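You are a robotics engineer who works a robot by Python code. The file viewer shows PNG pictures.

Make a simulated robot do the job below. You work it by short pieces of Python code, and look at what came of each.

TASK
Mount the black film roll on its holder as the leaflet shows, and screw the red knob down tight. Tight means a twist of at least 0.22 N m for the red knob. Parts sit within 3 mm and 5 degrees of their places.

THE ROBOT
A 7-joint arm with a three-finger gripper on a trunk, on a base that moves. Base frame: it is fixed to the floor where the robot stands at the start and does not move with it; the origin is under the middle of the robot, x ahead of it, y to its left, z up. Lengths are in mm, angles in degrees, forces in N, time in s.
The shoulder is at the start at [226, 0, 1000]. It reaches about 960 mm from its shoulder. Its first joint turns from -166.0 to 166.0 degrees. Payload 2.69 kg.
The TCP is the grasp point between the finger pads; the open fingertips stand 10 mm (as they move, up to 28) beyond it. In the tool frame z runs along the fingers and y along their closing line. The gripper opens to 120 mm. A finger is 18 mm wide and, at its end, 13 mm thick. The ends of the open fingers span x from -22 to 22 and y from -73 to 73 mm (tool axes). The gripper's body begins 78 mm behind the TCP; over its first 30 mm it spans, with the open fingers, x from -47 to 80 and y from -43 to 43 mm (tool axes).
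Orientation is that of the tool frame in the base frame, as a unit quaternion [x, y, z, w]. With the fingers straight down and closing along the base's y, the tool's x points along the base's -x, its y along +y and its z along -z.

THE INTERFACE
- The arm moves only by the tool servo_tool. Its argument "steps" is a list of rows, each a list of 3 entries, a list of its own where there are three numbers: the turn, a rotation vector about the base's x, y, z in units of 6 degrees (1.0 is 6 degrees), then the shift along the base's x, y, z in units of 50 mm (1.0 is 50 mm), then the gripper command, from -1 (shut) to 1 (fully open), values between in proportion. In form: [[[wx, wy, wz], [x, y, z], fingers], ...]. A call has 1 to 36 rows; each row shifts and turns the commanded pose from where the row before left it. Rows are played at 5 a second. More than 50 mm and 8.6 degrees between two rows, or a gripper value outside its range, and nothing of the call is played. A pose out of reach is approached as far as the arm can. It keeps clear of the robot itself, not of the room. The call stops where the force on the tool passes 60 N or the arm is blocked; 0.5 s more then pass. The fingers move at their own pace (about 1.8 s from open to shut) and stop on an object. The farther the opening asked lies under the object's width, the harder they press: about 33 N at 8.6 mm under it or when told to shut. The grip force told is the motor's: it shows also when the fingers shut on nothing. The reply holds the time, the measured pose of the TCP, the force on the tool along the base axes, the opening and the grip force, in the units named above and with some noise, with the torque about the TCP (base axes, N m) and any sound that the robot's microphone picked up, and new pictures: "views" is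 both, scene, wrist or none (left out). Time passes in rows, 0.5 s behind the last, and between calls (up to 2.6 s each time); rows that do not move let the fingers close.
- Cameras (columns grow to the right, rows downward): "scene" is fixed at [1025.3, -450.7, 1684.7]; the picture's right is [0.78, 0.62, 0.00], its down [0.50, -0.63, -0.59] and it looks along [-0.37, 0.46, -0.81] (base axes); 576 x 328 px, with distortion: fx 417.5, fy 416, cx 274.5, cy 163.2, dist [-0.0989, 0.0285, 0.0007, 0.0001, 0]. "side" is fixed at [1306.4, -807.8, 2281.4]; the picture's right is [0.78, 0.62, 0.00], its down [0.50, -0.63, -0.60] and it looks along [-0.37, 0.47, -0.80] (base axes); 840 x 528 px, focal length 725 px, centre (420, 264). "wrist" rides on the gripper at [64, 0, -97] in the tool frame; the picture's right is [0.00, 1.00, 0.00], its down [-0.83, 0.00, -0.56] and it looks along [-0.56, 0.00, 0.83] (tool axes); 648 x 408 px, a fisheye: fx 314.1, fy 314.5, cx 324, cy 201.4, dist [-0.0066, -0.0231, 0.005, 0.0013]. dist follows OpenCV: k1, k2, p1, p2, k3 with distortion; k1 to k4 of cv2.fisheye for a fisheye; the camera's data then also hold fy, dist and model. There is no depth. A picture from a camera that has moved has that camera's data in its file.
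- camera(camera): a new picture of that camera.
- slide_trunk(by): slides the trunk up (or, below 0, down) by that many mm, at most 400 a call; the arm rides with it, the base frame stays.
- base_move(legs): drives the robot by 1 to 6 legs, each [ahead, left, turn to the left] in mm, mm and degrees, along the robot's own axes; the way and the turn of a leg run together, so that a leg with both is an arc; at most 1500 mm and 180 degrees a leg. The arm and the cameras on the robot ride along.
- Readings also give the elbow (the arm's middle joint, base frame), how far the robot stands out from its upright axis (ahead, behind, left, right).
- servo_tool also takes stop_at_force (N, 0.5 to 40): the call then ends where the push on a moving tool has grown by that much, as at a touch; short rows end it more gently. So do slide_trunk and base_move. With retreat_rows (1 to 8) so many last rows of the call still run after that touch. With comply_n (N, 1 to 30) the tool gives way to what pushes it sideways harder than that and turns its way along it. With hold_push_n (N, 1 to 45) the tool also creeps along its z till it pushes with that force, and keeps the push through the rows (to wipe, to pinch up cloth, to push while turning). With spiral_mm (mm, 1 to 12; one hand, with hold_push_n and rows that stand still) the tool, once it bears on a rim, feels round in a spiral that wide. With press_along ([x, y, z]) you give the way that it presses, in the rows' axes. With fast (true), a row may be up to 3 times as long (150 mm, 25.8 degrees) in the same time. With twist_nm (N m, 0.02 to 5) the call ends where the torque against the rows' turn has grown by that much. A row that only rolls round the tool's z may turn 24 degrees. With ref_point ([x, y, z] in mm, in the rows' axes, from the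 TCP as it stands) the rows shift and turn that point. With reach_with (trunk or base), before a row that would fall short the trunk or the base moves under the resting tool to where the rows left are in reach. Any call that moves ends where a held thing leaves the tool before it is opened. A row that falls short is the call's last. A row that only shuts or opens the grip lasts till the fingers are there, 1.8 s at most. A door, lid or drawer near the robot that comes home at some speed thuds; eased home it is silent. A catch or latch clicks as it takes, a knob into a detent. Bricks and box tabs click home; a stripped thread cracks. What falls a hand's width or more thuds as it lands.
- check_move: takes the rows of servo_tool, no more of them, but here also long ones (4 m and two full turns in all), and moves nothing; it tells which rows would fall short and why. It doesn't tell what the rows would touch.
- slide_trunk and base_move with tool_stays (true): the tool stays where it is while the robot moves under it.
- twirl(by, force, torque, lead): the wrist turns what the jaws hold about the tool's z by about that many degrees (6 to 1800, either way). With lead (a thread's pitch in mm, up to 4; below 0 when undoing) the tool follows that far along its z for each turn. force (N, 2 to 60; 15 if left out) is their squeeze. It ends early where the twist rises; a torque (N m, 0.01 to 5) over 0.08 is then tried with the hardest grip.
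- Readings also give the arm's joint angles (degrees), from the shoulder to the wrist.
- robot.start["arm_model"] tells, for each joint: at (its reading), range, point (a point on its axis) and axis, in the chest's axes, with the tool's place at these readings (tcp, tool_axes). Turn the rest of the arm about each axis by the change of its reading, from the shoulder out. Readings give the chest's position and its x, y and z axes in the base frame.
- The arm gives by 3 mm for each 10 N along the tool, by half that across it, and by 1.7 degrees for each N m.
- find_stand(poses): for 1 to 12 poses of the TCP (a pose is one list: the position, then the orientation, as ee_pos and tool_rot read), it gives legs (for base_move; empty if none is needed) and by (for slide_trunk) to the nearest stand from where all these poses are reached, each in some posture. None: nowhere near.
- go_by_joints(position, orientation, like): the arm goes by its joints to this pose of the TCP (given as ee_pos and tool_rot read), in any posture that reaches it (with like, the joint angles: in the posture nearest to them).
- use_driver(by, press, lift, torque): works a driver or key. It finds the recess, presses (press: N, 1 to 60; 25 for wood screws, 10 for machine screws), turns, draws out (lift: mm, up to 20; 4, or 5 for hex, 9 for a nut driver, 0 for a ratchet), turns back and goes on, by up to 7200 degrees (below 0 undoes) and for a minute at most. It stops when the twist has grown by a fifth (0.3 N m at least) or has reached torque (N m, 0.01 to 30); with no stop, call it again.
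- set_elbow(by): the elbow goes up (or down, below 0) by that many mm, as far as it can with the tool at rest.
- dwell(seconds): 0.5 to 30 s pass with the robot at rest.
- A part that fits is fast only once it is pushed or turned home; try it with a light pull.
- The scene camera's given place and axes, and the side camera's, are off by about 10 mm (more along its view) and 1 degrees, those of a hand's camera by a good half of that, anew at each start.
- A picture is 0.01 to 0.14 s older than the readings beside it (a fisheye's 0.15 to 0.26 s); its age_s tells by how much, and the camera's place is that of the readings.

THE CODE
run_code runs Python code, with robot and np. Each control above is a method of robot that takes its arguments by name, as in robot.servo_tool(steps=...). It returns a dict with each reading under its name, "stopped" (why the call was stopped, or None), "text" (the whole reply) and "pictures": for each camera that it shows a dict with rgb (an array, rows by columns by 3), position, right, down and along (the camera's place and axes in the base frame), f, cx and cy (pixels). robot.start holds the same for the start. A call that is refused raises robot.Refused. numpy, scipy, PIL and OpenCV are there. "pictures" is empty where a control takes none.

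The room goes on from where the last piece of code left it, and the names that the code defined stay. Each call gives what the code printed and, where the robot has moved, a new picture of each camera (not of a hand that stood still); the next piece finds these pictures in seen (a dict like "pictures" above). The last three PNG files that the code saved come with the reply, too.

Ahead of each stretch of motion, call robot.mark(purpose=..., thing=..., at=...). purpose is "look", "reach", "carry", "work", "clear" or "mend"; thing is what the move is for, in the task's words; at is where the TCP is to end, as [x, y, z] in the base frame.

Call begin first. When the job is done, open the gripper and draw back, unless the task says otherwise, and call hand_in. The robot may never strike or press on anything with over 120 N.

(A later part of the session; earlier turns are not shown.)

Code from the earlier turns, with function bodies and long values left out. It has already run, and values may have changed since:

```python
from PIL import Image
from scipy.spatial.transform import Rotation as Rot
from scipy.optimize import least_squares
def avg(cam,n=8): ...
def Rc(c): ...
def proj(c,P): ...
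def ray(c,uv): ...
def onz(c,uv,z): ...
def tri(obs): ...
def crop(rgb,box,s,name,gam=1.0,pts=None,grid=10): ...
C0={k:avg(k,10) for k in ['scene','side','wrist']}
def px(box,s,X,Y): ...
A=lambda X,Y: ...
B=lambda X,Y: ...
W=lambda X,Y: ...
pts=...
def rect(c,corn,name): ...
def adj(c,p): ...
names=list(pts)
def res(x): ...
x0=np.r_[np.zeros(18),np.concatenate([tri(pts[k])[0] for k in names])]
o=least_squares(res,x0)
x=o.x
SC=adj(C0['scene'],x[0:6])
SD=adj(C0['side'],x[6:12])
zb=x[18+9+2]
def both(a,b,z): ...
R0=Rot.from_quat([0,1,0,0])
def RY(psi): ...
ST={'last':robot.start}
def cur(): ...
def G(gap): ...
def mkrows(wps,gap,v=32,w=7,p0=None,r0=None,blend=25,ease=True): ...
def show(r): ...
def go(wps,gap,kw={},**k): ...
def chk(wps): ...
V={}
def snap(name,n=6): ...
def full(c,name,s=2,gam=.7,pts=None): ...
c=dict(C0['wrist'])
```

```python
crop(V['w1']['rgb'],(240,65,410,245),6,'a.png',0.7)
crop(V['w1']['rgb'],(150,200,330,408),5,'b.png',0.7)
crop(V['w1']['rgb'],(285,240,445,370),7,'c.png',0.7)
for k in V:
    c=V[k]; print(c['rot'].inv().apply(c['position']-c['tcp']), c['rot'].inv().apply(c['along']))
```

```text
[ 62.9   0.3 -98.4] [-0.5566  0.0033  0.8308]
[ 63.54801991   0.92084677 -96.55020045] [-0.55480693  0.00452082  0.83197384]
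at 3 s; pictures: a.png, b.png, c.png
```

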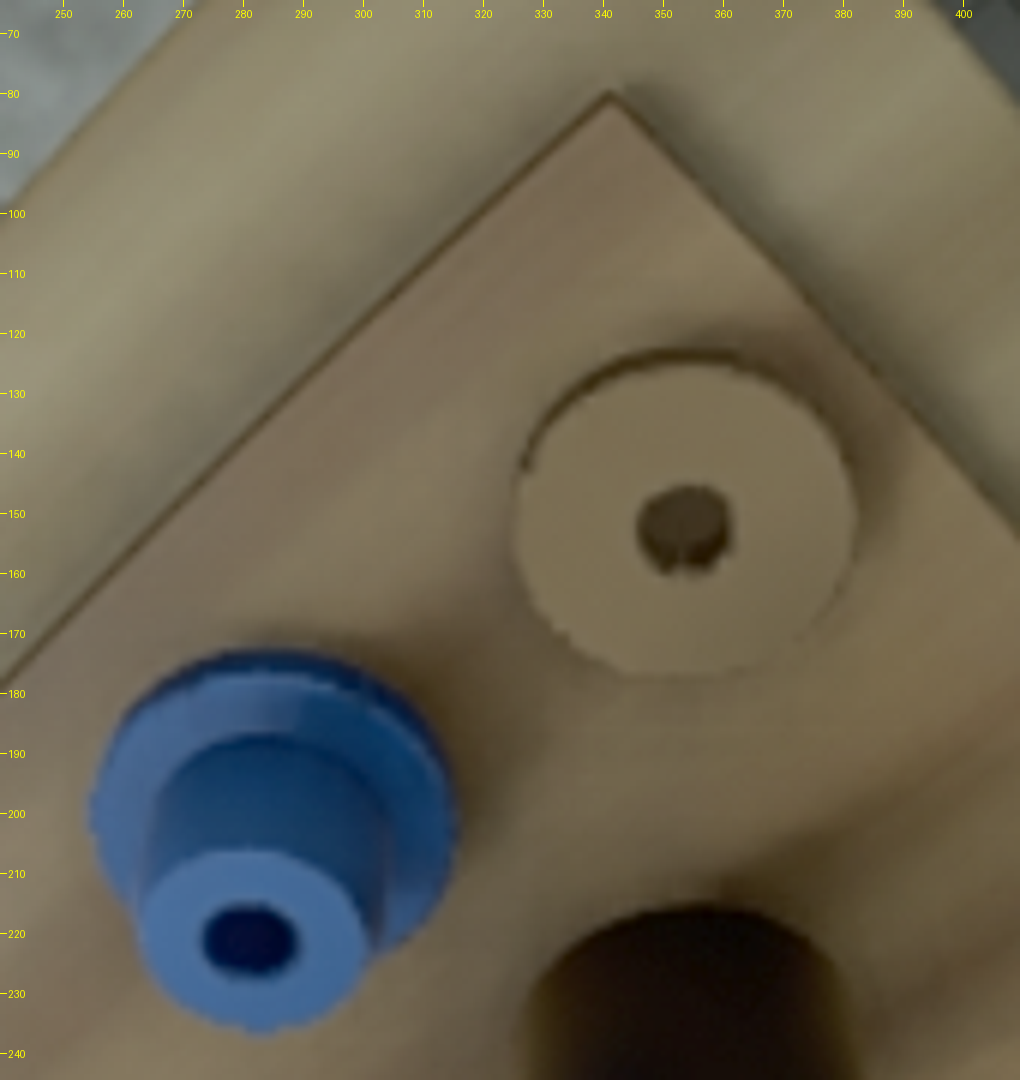

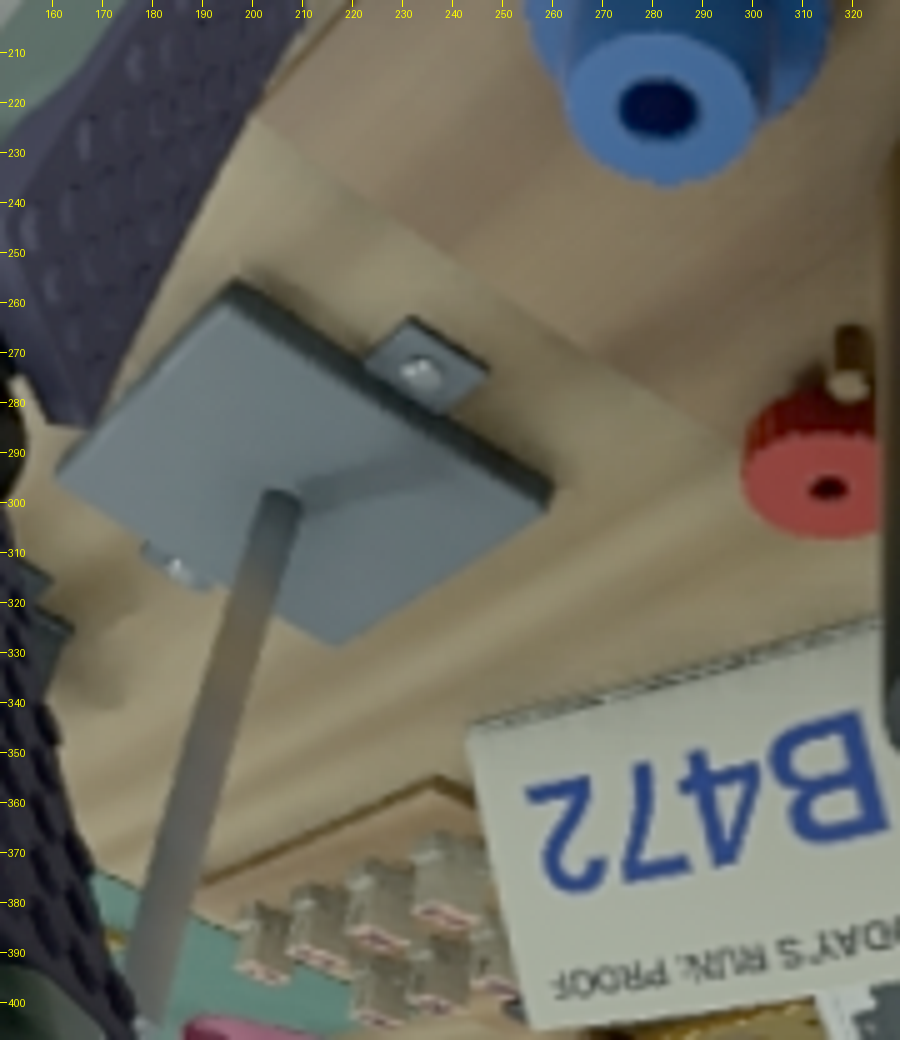

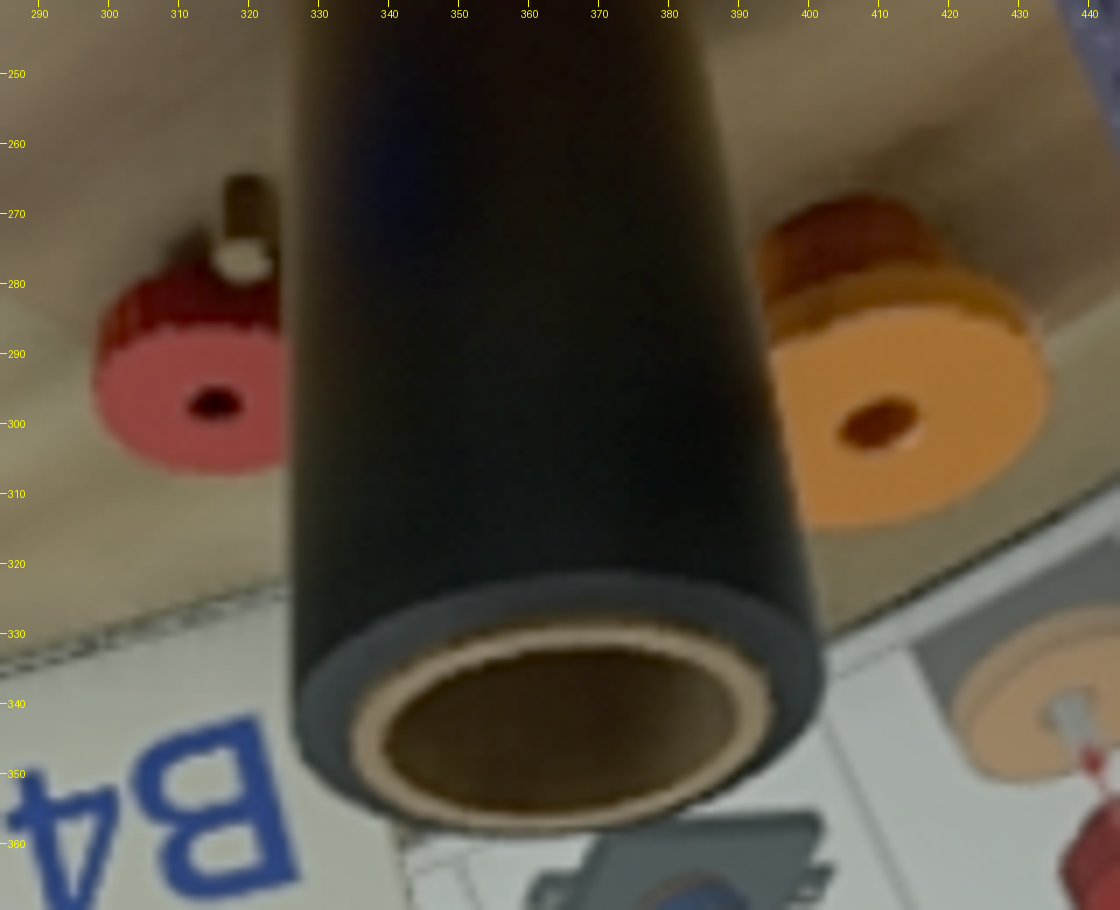

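```python
for i in range(4):
    r=robot.camera(camera='wrist'); c=r['pictures']['wrist']; print(c['position'],c['along'],c['right'])
print(r.keys(), ST['last']['pictures'].keys())
OBS={}
def add(k,v,uv,s=0.5): OBS.setdefault(k,{})[v]=(np.array(uv,float),s)
for k,o in pts.items():
    for v,(c,uv) in zip(['scene','side','w0'],o): add(k,v,uv,0.5 if k not in('rod base',) else 0.8)
a=lambda X,Y:px((240,65),6,X,Y); b=lambda X,Y:px((150,200),5,X,Y); c_=lambda X,Y:px((285,240),7,X,Y)
add('blue top','w1',a(250,941)); add('board c0','w1',a(610,98),.8); add('washer','w1',a(685,529))
add('plate L','w1',b(232,296),.8); add('plate near','w1',b(56,474),.8); add('screw','w1',b(421,372)); add('rod base','w1',b(281,502),.8)
add('red top','w1',c_(215,403)); add('brass','w1',c_(242,260)); add('orange','w1',c_(879,424)); add('roll top','w1',c_(561,727),1.0)
add('plate far','w1',b(549,510),.8); add('plate R','w1',b(337,647),.8)
add('plate far','w0',W(391,633)[1],.8); add('plate R','scene',A(797,826)[1]); add('plate R','side',B(804,843)[1])
for k,p,q in [('washer',(219,281),(231,312)),('roll top',(447,148),(462,178)),('orange',(625,191),(646,217))]:
    add(k,'scene',A(*p)[1]); add(k,'side',B(*q)[1])
def wadj(c,h,e=None):
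    # h: hand-eye error in camera axes (mm, deg); e: per-view error in base axes
    M=Rc(c); d=dict(c); d['position']=c['position']+M.T@h[:3]
    M2=Rot.from_rotvec(np.radians(h[3:6])).as_matrix()@M
    if e is not None:
        d['position']=d['position']+e[:3]; M2=M2@Rot.from_rotvec(np.radians(e[3:])).as_matrix().T
    d['right'],d['down'],d['along']=M2; return d
def BA(extra=None,verbose=True):
    global CAM,PT,HE
    names=[k for k in OBS if len(OBS[k])>1]; vs=sorted({v for k in names for v in OBS[k]}-{'scene','side'})
    n0=18+6*len(vs)
    def cams(x):
        C={'scene':adj(C0['scene'],x[0:6]),'side':adj(C0['side'],x[6:12])}
        for i,v in enumerate(vs): C[v]=wadj(V[v],x[12:18],x[18+6*i:24+6*i])
        return C
    def res(x):
        C=cams(x); P={k:x[n0+3*i:n0+3*i+3] for i,k in enumerate(names)}
        r=[x[0:3]/8,x[3:6]/.7,x[6:9]/8,x[9:12]/.7,x[12:15]/3.5,x[15:18]/.45,x[18:n0]/np.tile([.3,.3,.3,.08,.08,.08],len(vs))]
        for v in C:
            ks=[k for k in names if v in OBS[k]]
            if ks: r.append(((proj(C[v],[P[k] for k in ks])-np.array([OBS[k][v][0] for k in ks]))/np.array([[OBS[k][v][1]] for k in ks])).ravel())
        pl=[P[k][2] for k in ('plate L','plate near','plate far','plate R','rod base')]; r.append((np.array(pl)-np.mean(pl))/.4)
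        r.append([(P['board c0'][2]-P['board c1'][2])/.5])
        r.append((np.mean([P[k][:2] for k in ('plate L','plate near','plate far','plate R')],0)-P['rod base'][:2])/.5)
        if extra: r.append(extra(P,C,x[12:18]))
        return np.concatenate(r)
    C=cams(np.zeros(n0))
    x0=np.r_[np.zeros(n0),np.concatenate([tri([(C[v],uv) for v,(uv,s) in OBS[k].items()])[0] for k in names])]
    o=least_squares(res,x0,loss='soft_l1',f_scale=2); x=o.x
    cov=np.linalg.inv(o.jac.T@o.jac); sd=np.sqrt(np.diag(cov))
    CAM=cams(x); PT={k:x[n0+3*i:n0+3*i+3] for i,k in enumerate(names)}; HE=x[12:18]
    print('cost',round(o.cost,1),'HE',HE.round(2),sd[12:18].round(2))
    if verbose:
      for i,k in enumerate(names): print(k,PT[k].round(1),sd[n0+3*i:n0+3*i+3].round(1),{v:np.round(proj(CAM[v],PT[k])[0]-uv,1).tolist() for v,(uv,s) in OBS[k].items() if np.abs(proj(CAM[v],PT[k])[0]-uv).max()>0.9})
BA()
```

```text
[ 497.6  -89.9 1062.6] [ 0.5082  0.2306 -0.8298] [-0.4115  0.9114  0.0013]
[ 497.6  -89.9 1062.6] [ 0.5082  0.2306 -0.8298] [-0.4115  0.9114  0.0013]
[ 497.6  -89.9 1062.6] [ 0.5082  0.2306 -0.8298] [-0.4115  0.9114  0.0013]
[ 497.6  -89.9 1062.6] [ 0.5082  0.2306 -0.8298] [-0.4115  0.9114  0.0013]
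dict_keys(['stopped', 'text', 'taken', 'pictures']) dict_keys([])
cost 14.9 HE [ 0.11 -0.86  1.32 -0.05  0.16  0.24] [2.45 2.81 3.28 0.27 0.26 0.25]
blue top [656.7 -57.5 855. ] [2.9 2.8 4. ] {}
red top [752.2  14.2 841.1] [3.1 3.2 4.2] {}
brass [726.2   7.4 834. ] [3.  3.1 4.2] {}
board c1 [ 723.  -128.   815.1] [3.2 3.1 4.2] {}
board c0 [539.  -56.6 815.3] [2.5 2.5 4.2] {}
rod base [ 846.8 -100.2  820.9] [3.3 3.5 4.3] {'w0': [-0.5, -2.3], 'w1': [0.8, -1.1]}
plate L [ 779.1 -125.9  820.3] [3.2 3.3 4.2] {'w1': [-1.2, 0.5]}
plate near [ 877.6 -164.1  820.3] [3.5 3.6 4.3] {'w0': [0.0, 0.9]}
screw [784.2 -77.1 817.2] [3.2 3.3 4.2] {}
washer [586.3 -23.8 828.7] [2.7 2.7 4.4] {}
orange [702.7 105.  854.4] [3.  3.3 4.3] {}
roll top [671.6  21.  942.4] [2.8 2.9 3.8] {}
plate far [816.6 -35.5 820.4] [3.5 3.5 4.3] {}
plate R [913.1 -75.1 820.5] [3.6 3.8 4.3] {'w1': [-0.4, -0.9]}
at 3 s; pictures: none, as the robot has not moved
```

```python
go([((578,-31,915),RY(29)),((586,-24,880),RY(30))],lambda s:90-26*min(1,s*1.5))
full(snap('w2'),'a.png')
c=V['w2']; print(c['rot'].inv().apply(c['position']-c['tcp']), c['rot'].inv().apply(c['along']), c['rot'].inv().apply(c['right']))
```

```text
t 4.2 pos [587.0, -24.1, 878.5] rpy [ 0.17  0.19 29.91] F [-0.2, 0.4, 0.0] M [0.02, 0.02, -0.05] gap 63.8 grip 0.0 stopped None
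   j [-61.6, 99.1, 74.7, 127.8, 73.2, 96.4, 81.7] elbow [424.7, 291.3, 1066.4]
   > joints allow a turn about the tool's z of: [90.0, -260.0]
[ 63.83005807   1.39972883 -97.58306434] [-0.55767323  0.0041513   0.83005301] [ 0.00536417  0.99993351 -0.00131743]
at 4 s; pictures: scene, wrist, side, a.png
```

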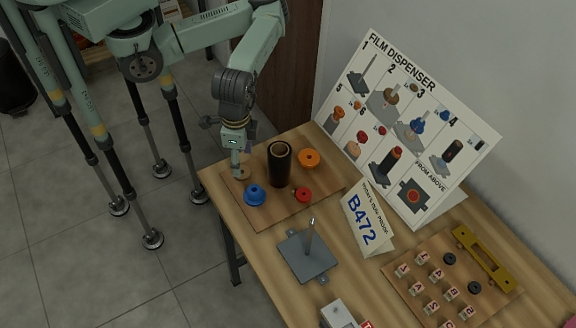

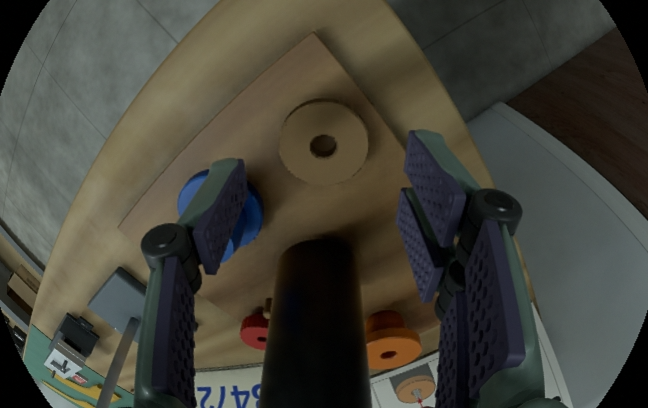

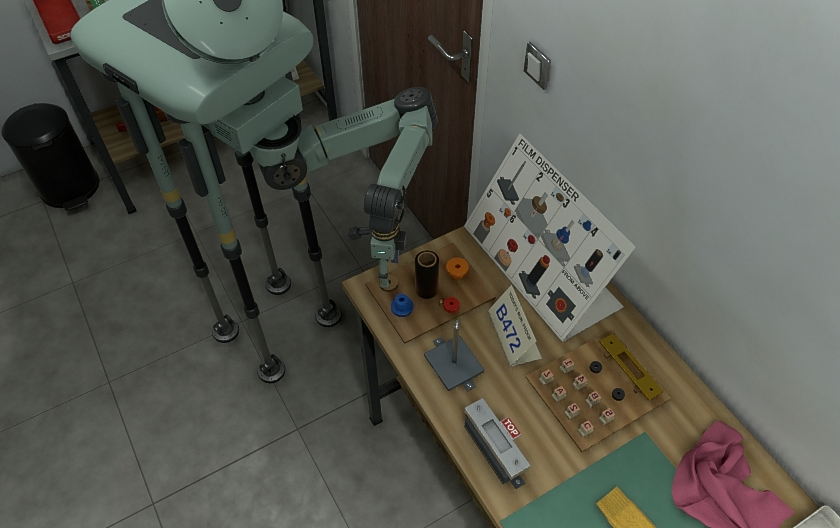

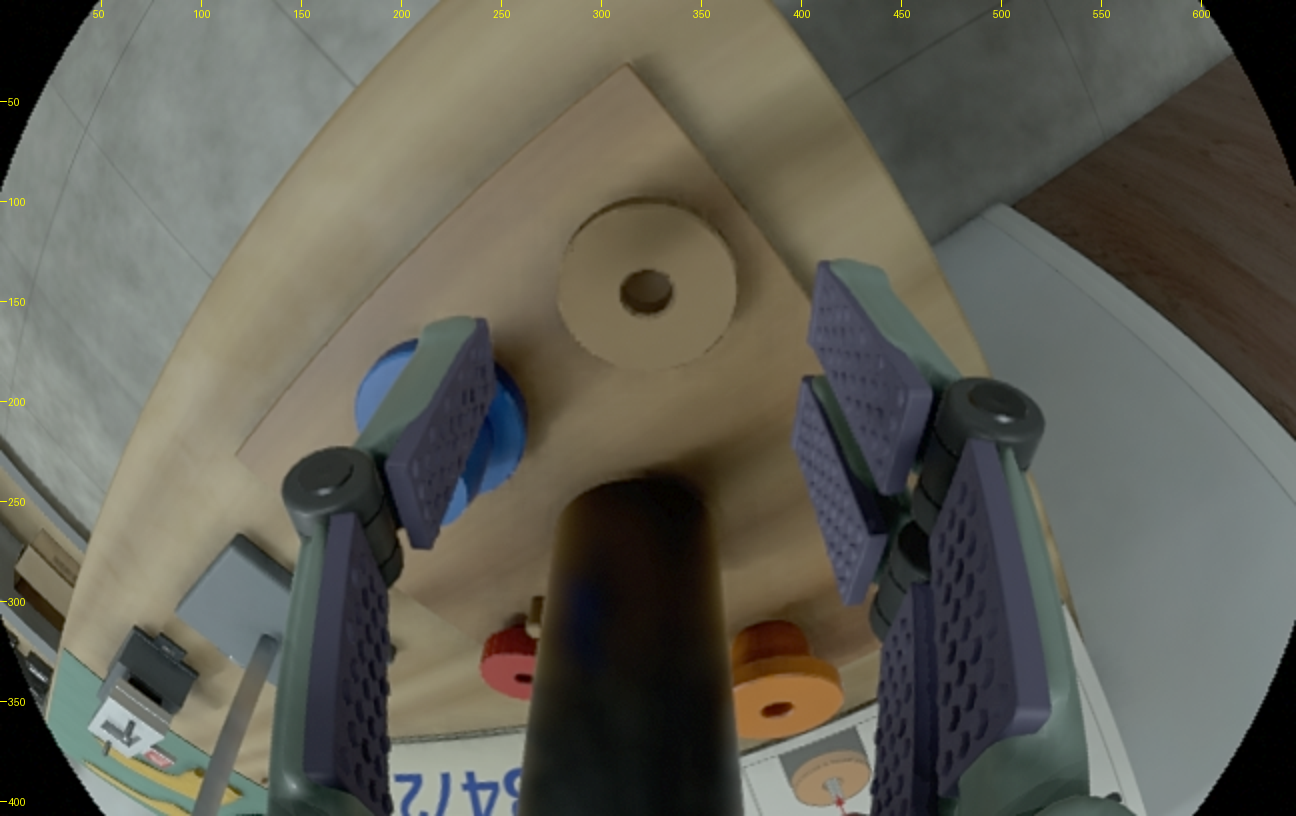

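```python
def mosaic(items,name,gam=.6):
    ims=[]
    for rgb,box,s in items:
        crop(rgb,box,s,'_t.png',gam); ims.append(Image.open('_t.png').copy())
    M=Image.new('RGB',(sum(i.width for i in ims),max(i.height for i in ims))); x=0
    for i in ims: M.paste(i,(x,0)); x+=i.width
    M.save(name)
    import os; os.remove('_t.png')
mosaic([(V['w2']['rgb'],(185,150,255,285),6),(V['w2']['rgb'],(270,90,380,195),6),(V['w2']['rgb'],(385,120,475,310),6)],'a.png')
mosaic([(V['w1']['rgb'],(130,155,220,295),6),(V['w1']['rgb'],(420,130,530,320),6)],'b.png')
mosaic([(V['w0']['rgb'],(85,170,185,310),6),(V['w0']['rgb'],(455,145,585,340),6)],'c.png')
```

```text
at 4 s; pictures: a.png, b.png, c.png
```

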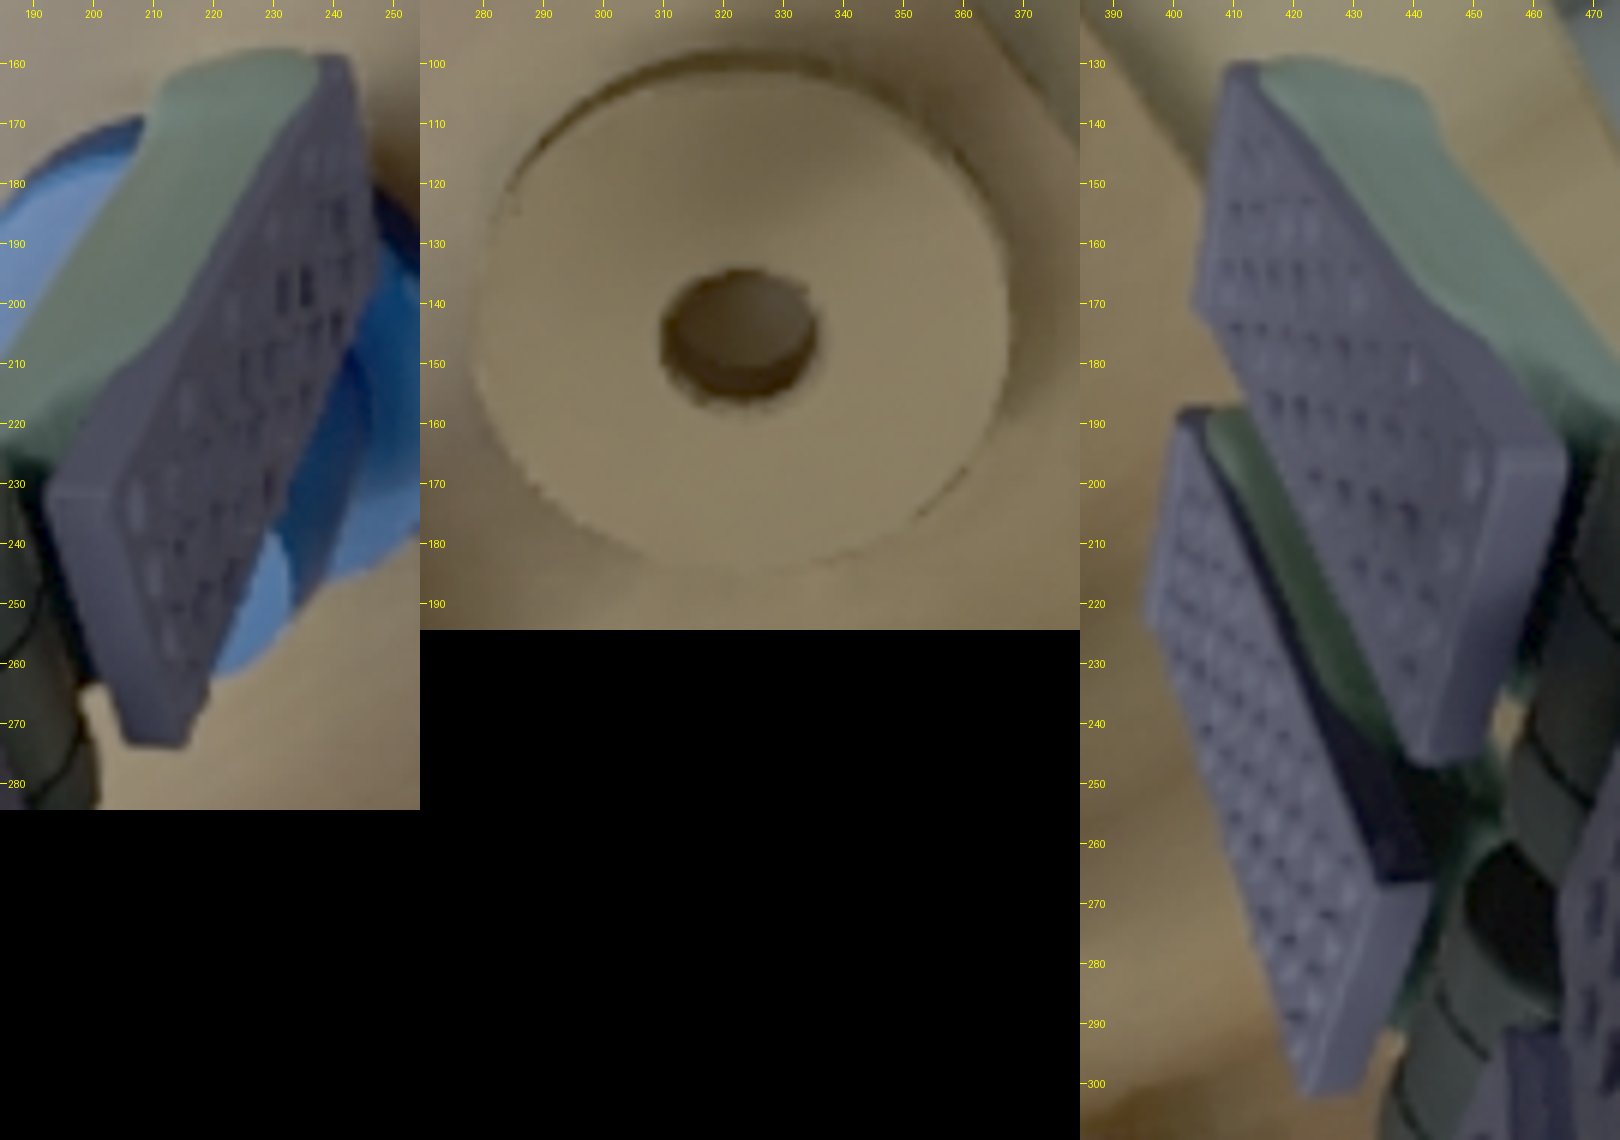

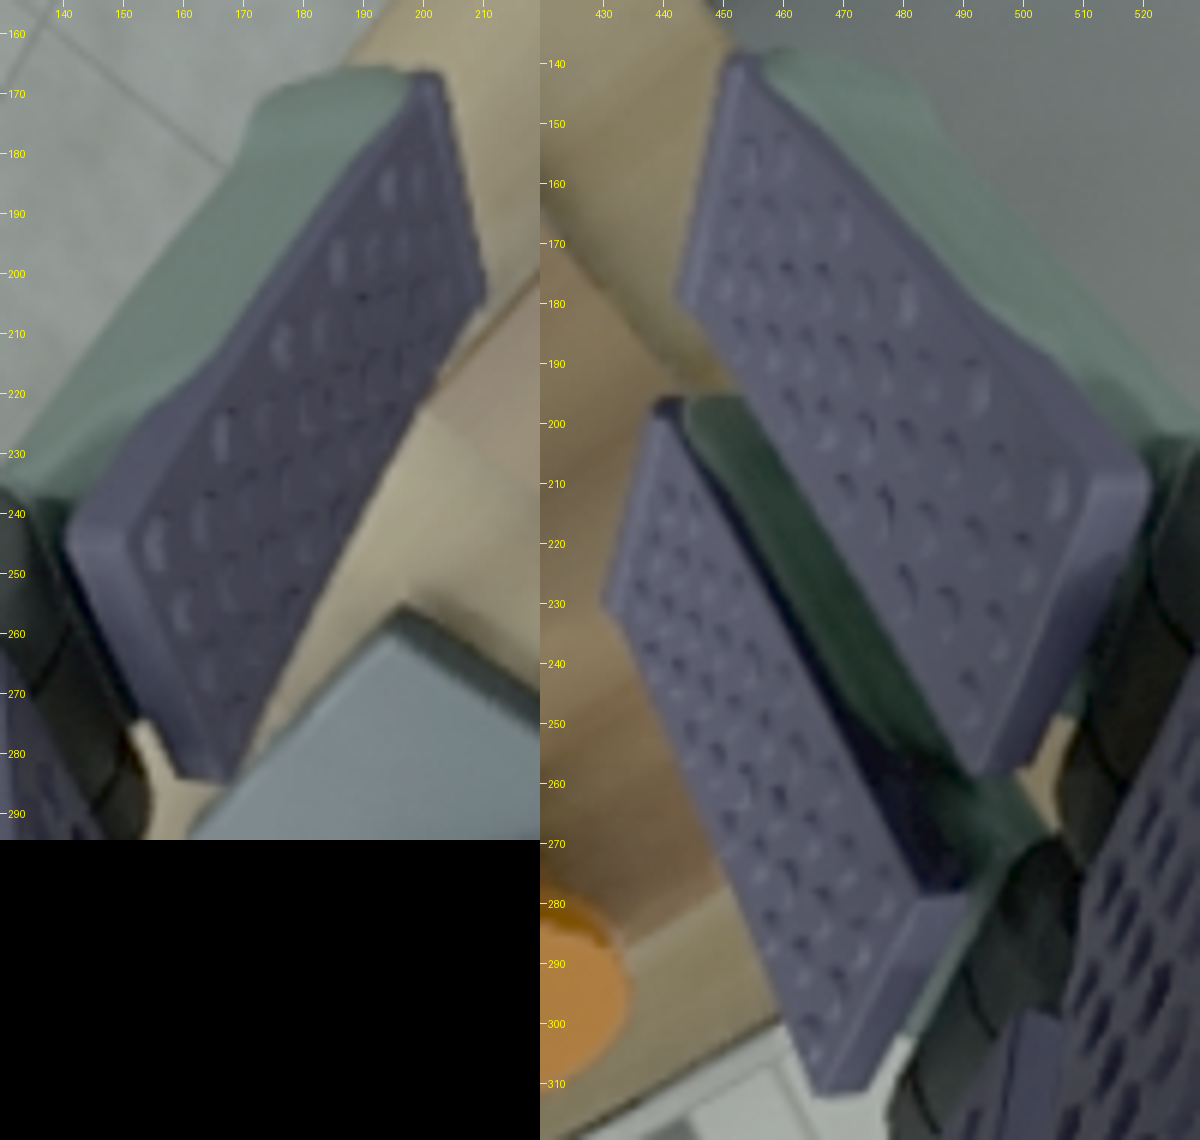

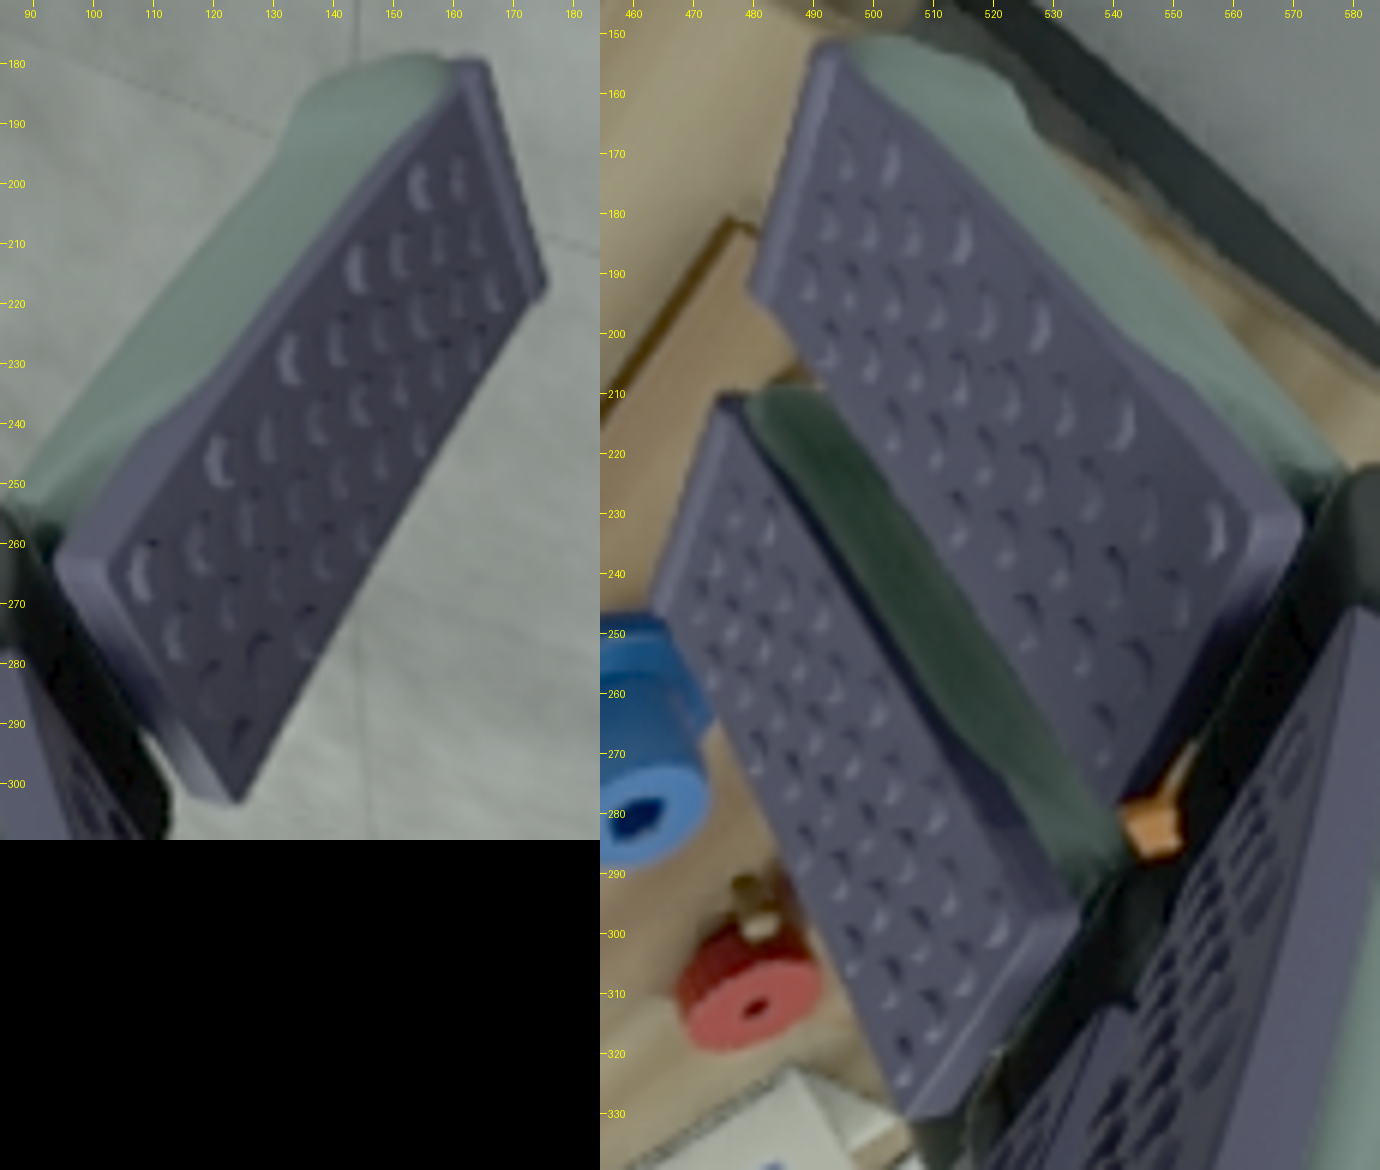

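```python
FO=[] # gap idx, finger, tip?, side, uv
def fo(i,f,org,off,L):
    for (tip,sd),p in zip([(1,1),(1,-1),(0,1),(0,-1)],L):
        if p: FO.append((i,f,tip,sd,px(org,6,p[0]-off,p[1])))
fo(2,0,(185,150),0,[(349,56),(381,262),(112,495),(186,747)])
fo(2,1,(385,120),1080,[(1227,63),(1191,302),(1497,460),(1424,764)])
fo(2,-1,(385,120),1080,[(1178,409),(1142,617),(1380,884),(1303,1094)])
fo(1,0,(130,155),0,[(441,72),(487,297),(126,543),(230,785)])
fo(1,1,(420,130),540,[(726,55),(675,297),(1094,482),(975,774)])
fo(1,-1,(420,130),540,[(654,399),(601,603),(919,895),(817,1096)])
fo(0,0,(85,170),0,[(485,59),(549,289),(105,570),(240,803)])
fo(0,1,(455,145),600,[(815,44),(748,291),(1254,527),None])
fo(0,-1,(455,145),600,[(718,395),(649,607),(1047,920),(902,1116)])
gaps=[120,90.2,63.9]
CT=dict(C0['wrist']); 
CT['position']=np.mean([V[k]['rot'].inv().apply(V[k]['position']-V[k]['tcp']) for k in V],0)
for a_ in ('right','down','along'): CT[a_]=np.mean([V[k]['rot'].inv().apply(V[k][a_]) for k in V],0)
print({k:CT[k].round(4) for k in ('position','right','down','along')})
def fres(h,q):
    c=wadj(CT,h); a,b,cc,Lp,d1,d2=q[:6]; zt=q[6:9]
    P=[[f*cc+sd*(a if tip else b),(-1 if f==0 else 1)*(gaps[i]/2+(d1 if tip else d2)),zt[i]-(0 if tip else Lp)] for i,f,tip,sd,uv in FO]
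    return np.r_[((proj(c,P)-np.array([o[4] for o in FO]))/.6).ravel(),(zt[0]-10)/.6]
q0=np.array([8.5,8.5,13,35,0,0,10,19,24.])
o=least_squares(lambda x:np.r_[fres(x[:6],x[6:]),x[:3]/3.5,x[3:6]/.45],np.r_[np.zeros(6),q0])
print(o.x.round(2),o.cost,np.sqrt(np.diag(np.linalg.inv(o.jac.T@o.jac))).round(2)); print(wadj(CT,o.x[:6])['position'])
print((o.fun[:-7]*.6).reshape(-1,2).round(1).T)
```

```text
{'position': array([ 63.426 ,   0.8735, -97.5111]), 'right': array([ 0.0054,  1.    , -0.0012]), 'down': array([-0.8309,  0.0039, -0.5563]), 'along': array([-0.5564,  0.004 ,  0.8309])}
[-1.360e+00 -6.150e+00  1.087e+01 -1.000e-01 -3.000e-02  3.100e-01
  8.840e+00  8.550e+00  1.294e+01  4.610e+01  9.400e-01  2.580e+00
  9.630e+00  1.862e+01  2.593e+01] 253.31121549364082 [0.27 0.5  0.69 0.18 0.12 0.04 0.07 0.07 0.07 0.32 0.22 0.19 0.59 0.61
 0.62]
[ 62.48370884  -0.4640331  -85.05334788]
[[-0.7 -1.  -1.4 -1.3  1.3  1.6  2.8  0.6  1.1  1.4  1.   1.6  2.9  2.9
   2.3  2.8 -2.4 -2.2 -2.4 -2.5 -2.7 -2.1 -2.7 -2.7 -1.5 -1.4 -2.1 -1.7
   1.6  1.5  1.8  1.1  1.3 -0.7  1.9]
 [-0.6  2.2 -0.3 -0.5 -0.2  0.4 -0.8 -2.  -0.3 -1.4 -0.7 -1.2  0.6  0.7
   1.3  1.8  0.3  0.9  1.7  1.4  1.2  0.8  2.   1.9 -0.3 -1.  -1.  -0.7
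  -0.3 -0.4 -1.1 -0.4 -2.4 -0.6 -1.3]]
at 4 s; pictures: none, as the robot has not moved
```

```python
def fres(h,q):
    c=wadj(CT,h); a,b,cc,Lp=q[:4]; zt=q[4:7]; yt=q[7:10]; yb=q[10:13]
    P=[[f*cc+sd*(a if tip else b),(-1 if f==0 else 1)*(yt[i] if tip else yb[i]),zt[i]-(0 if tip else Lp)] for i,f,tip,sd,uv in FO]
    return np.r_[((proj(c,P)-np.array([o[4] for o in FO]))/.6).ravel(),(zt[0]-10)/1.0,(a+cc-22)/.4]
q0=np.array([8.5,8.5,13,45,10,19,24.,60,45,32,60,45,32])
o=least_squares(lambda x:np.r_[fres(x[:6],x[6:]),x[:3]/3.5,x[3:6]/.45],np.r_[np.zeros(6),q0])
np.set_printoptions(suppress=True,linewidth=170)
print(o.x.round(2),o.cost,'\n',np.sqrt(np.diag(np.linalg.inv(o.jac.T@o.jac))).round(2)); print(wadj(CT,o.x[:6])['position'])
print((o.fun[:-8]*.6).reshape(-1,2).round(1).T)
crop(V['w2']['rgb'],(70,200,170,408),5,'a.png',.6)
crop(V['w2']['rgb'],(230,280,440,380),6,'b.png',.6)
crop(V['w2']['rgb'],(280,15,350,65),10,'c.png',.6)
```

```text
[-1.28 -5.98  6.84 -0.17 -0.    0.32  9.13  8.89 13.33 47.8   9.26 19.6  26.23 62.24 49.07 33.47 63.94 50.58 35.16] 39.038002226695234 
 [0.28 0.69 1.92 0.2  0.12 0.04 0.15 0.15 0.21 0.8  0.97 1.01 1.05 0.99 0.79 0.54 1.01 0.8  0.56]
[ 64.58314026  -0.40342644 -88.49606193]
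[[ 0.5  0.1 -0.   0.1  0.   0.4  1.1 -1.  -0.1  0.3 -0.4  0.2  0.4  0.3 -0.4  0.1  0.1  0.3 -0.  -0.  -0.1  0.4 -0.1 -0.2  0.  -0.  -0.8 -0.3  0.1  0.   0.6 -0.3 -0.
  -2.   0.5]
 [-0.3  2.6  0.2  0.3  0.1  0.8 -0.2 -1.  -0.  -1.1 -0.1 -0.4 -0.  -0.2 -0.6 -0.   0.   0.3  0.3 -0.   0.4 -0.2  0.1  0.2  0.2 -0.5 -0.   0.6  0.1  0.2 -0.2 -0.  -1.9
   0.5 -0. ]]
at 4 s; pictures: a.png, b.png, c.png
```

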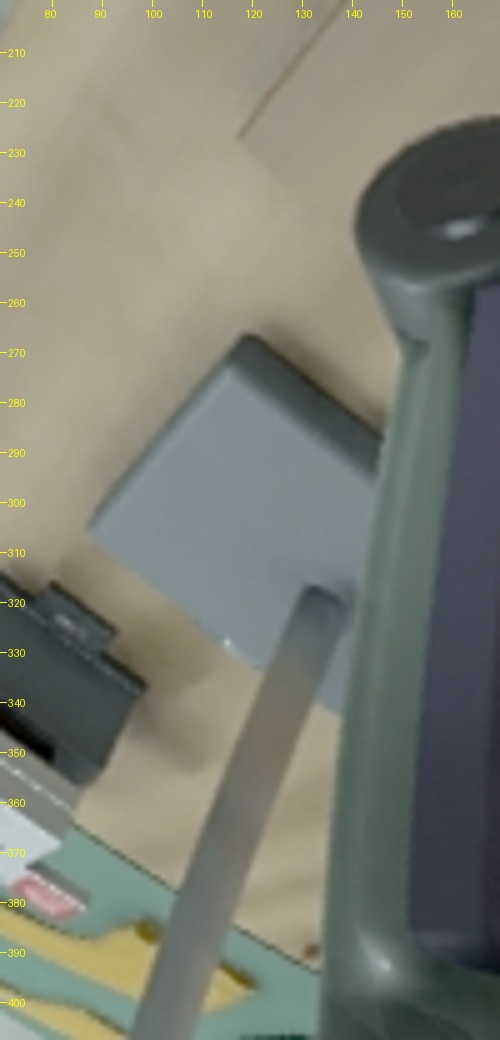

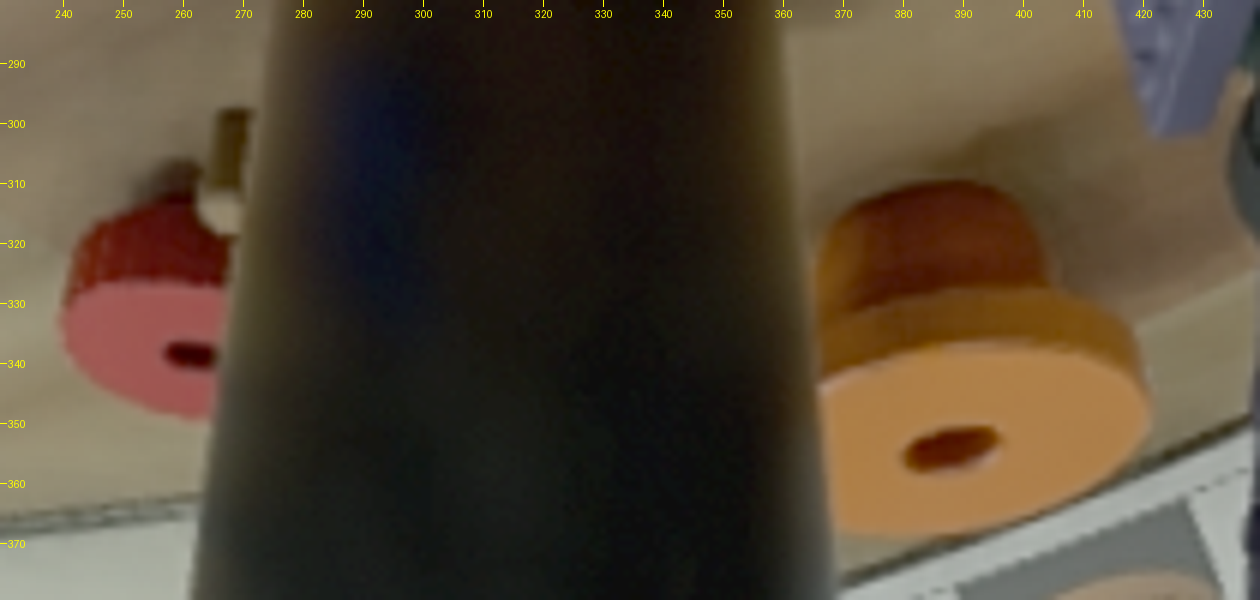

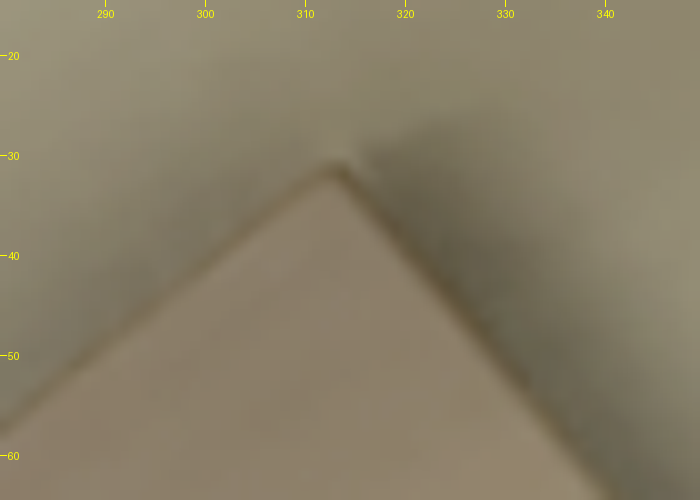

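```python
HF=o.x[:6].copy(); HFcov=np.linalg.inv(o.jac.T@o.jac)[:6,:6]; QF=o.x[6:].copy()
HFcov=HFcov*1.5+np.diag([.3,.3,.3,.02,.02,.02])**2; HFL=np.linalg.cholesky(np.linalg.inv(HFcov)).T
add('washer','w2',px((270,90),6,740-420,338),.4)
add('board c0','w2',px((280,15),10,333,182),.8); add('board c1','w2',px((70,200),5,239,137),.8)
add('plate L','w2',px((70,200),5,231,366),.8); add('plate near','w2',px((70,200),5,89,526),.8)
add('red top','w2',px((230,280),6,192,354)); add('orange','w2',px((230,280),6,953,450))
for v in ('w0','w1'): OBS['rod base'][v]=(OBS['rod base'][v][0],2.0)
ex=lambda P,C,h:HFL@(h-HF)
BA(ex)
print(ST['last']['text'])
def circ(c,r,n=48,ax=None):
    t=np.linspace(0,2*np.pi,n,endpoint=False); return np.array(c)+r*np.c_[np.cos(t),np.sin(t),0*t]
w=PT['washer']
for uv in [(278.3,146),(367.5,144),(323,101.3),(323,184.8),(309.3,146),(335.8,145)]:
    P=onz(CAM['w2'],uv,w[2]); print(uv,P.round(1),np.linalg.norm(P-w).round(1))
P=onz(CAM['w2'],(323,101.3),w[2]); print([ (h,proj(CAM['w2'],P-[0,0,h]).round(1)) for h in (6,8,10,12)])
```

```text
cost 20.6 HE [-0.83 -5.95  6.98 -0.    0.17  0.28] [0.4  0.82 2.   0.15 0.12 0.06]
blue top [658.3 -57.9 845.3] [1.5 0.8 2.3] {}
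red top [754.8  14.6 830.7] [1.7 1.  2.3] {}
brass [728.5   7.7 824.1] [1.7 1.1 2.4] {}
board c1 [ 725.6 -129.2  805.7] [1.7 0.9 2.3] {}
board c0 [539.9 -57.  805.6] [1.1 0.7 2.3] {'w1': [0.5, 1.0], 'w2': [0.3, -1.0]}
rod base [ 849.8 -100.7  810.4] [1.9 1.1 2.4] {'w0': [-0.5, -2.7], 'w1': [1.2, -1.6]}
plate L [ 782.  -126.5  810.2] [1.8 1.  2.4] {}
plate near [ 880.9 -165.2  810.1] [2.  1.1 2.4] {}
screw [786.9 -77.6 807.4] [1.8 1.  2.4] {}
washer [587.3 -23.7 817.9] [1.3 0.8 2.7] {}
orange [704.7 106.6 844.2] [1.6 1.4 2.3] {}
roll top [673.3  21.5 933.5] [1.6 1.1 2.2] {}
plate far [819.7 -35.6 810.3] [2.3 1.3 2.4] {}
plate R [916.7 -75.5 810.4] [2.2 1.4 2.4] {'w1': [-0.3, -1.3]}
clock: 4.2
ee_pos: [587.0, -24.1, 878.5]
tool_rot: [-0.258, 0.966, 0.001, -0.002]
wrist_force: [-0.2, 0.4, 0.0]
moment: [0.02, 0.02, -0.05]
finger_gap: 63.8
grip_force: 0.0
joint angles: [-61.6, 99.1, 74.7, 127.8, 73.2, 96.4, 81.7]
elbow: [424.7, 291.3, 1066.4]
joints allow a turn about the tool's z of: [90.0, -260.0]
trunk travel left (down, up): [-577.0, 36.0]
robot x, y, heading: [-3.9, -1.4, -0.3]
stands out: [636.0, 306.0, 357.0, 306.0]
chest position: [125.1, -0.1, 999.9]
chest axes: [[1.0, 0.0, 0.0], [0.0, 1.0, 0.0], [0.0, 0.0, 1.0]]
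(278.3, 146) [598.9 -43.8 817.9] 23.1
(367.5, 144) [574.5  -4.4 817.9] 23.2
(323, 101.3) [566.6 -35.7 817.9] 23.9
(323, 184.8) [607.5 -11.9 817.9] 23.4
(309.3, 146) [590.9 -29.7 817.9] 7.0
(335.8, 145) [583.5 -18.2 817.9] 6.7
[(6, array([[323. ,  98.2]])), (8, array([[323.1,  97.2]])), (10, array([[323.1,  96.2]])), (12, array([[323.1,  95.3]]))]
at 4 s; pictures: none, as the robot has not moved
```

```python
OBS['washer']['scene']=(OBS['washer']['scene'][0],1.5); OBS['washer']['side']=(OBS['washer']['side'][0],1.5)
ex=lambda P,C,h:np.r_[HFL@(h-HF),(P['washer'][2]-P['board c0'][2]-8)/.5]
BA(ex,False); print(PT['washer'],PT['board c0'])
def toolcam(): return wadj(CT,HE)
def toolpose(c):
    t=toolcam(); Rm=Rc(c).T@Rc(t); return c['position']-Rm@t['position'],Rot.from_matrix(Rm)
for v in ('w0','w1','w2'): print(v,toolpose(CAM[v])[0].round(1),V[v]['tcp'])
def rel(d,gap,n=1,rot=(0,0,0)): return [[(np.array(rot,float)/6/n).tolist(),(np.array(d,float)/50/n).tolist(),G(gap)] for _ in range(n)]
tp=toolpose(CAM['w2'])[0]; p,r=cur()
tgt=np.r_[PT['washer'][:2],840]; print('d',tgt-tp)
robot.mark(purpose='reach',thing='brown washer',at=[float(tgt[0]),float(tgt[1]),834])
go([(p+tgt-tp,RY(30))],58,v=14)
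r=show(robot.servo_tool(steps=rel((0,0,-12),58,10)+rel((0,0,2.2),58,1),stop_at_force=2.5,retreat_rows=1))
full(snap('w3'),'a.png')
```

```text
cost 21.3 HE [-0.81 -5.94  7.01 -0.    0.18  0.28] [0.41 0.82 2.   0.15 0.12 0.06]
[588.85285676 -22.78592051 813.72292846] [539.95229115 -56.99335761 805.63482249]
w0 [ 443.6 -229.3 1000. ] [ 442.9 -228.4  999.1]
w1 [556.1 -64.6 965.2] [556.4 -64.8 966.3]
w2 [586.3 -23.8 878.8] [587.  -24.1 878.5]
d [  2.55511224   0.98176521 -38.78250378]
t 5.5 pos [589.4, -22.2, 840.3] rpy [-0.33  0.09 29.91] F [0.0, -0.2, -0.2] M [-0.03, 0.0, 0.0] gap 57.8 grip 0.0 stopped None
   j [-62.0, 96.4, 79.8, 129.5, 78.5, 93.4, 81.6] elbow [422.4, 302.4, 1044.3]
   > joints allow a turn about the tool's z of: [90.0, -260.0]
t 7.8 pos [589.5, -24.7, 838.4] rpy [-0.33  0.09 29.91] F [-0.3, 0.2, 0.5] M [-0.03, -0.01, -0.03] gap 58.3 grip 0.0 stopped None
   j [-61.8, 96.3, 80.2, 129.6, 78.9, 93.2, 81.5] elbow [424.1, 297.6, 1044.2]
   > joints allow a turn about the tool's z of: [90.0, -260.0]
   > a touch in row 7; it went on from row 11
at 8 s; pictures: scene, wrist, side, a.png
```

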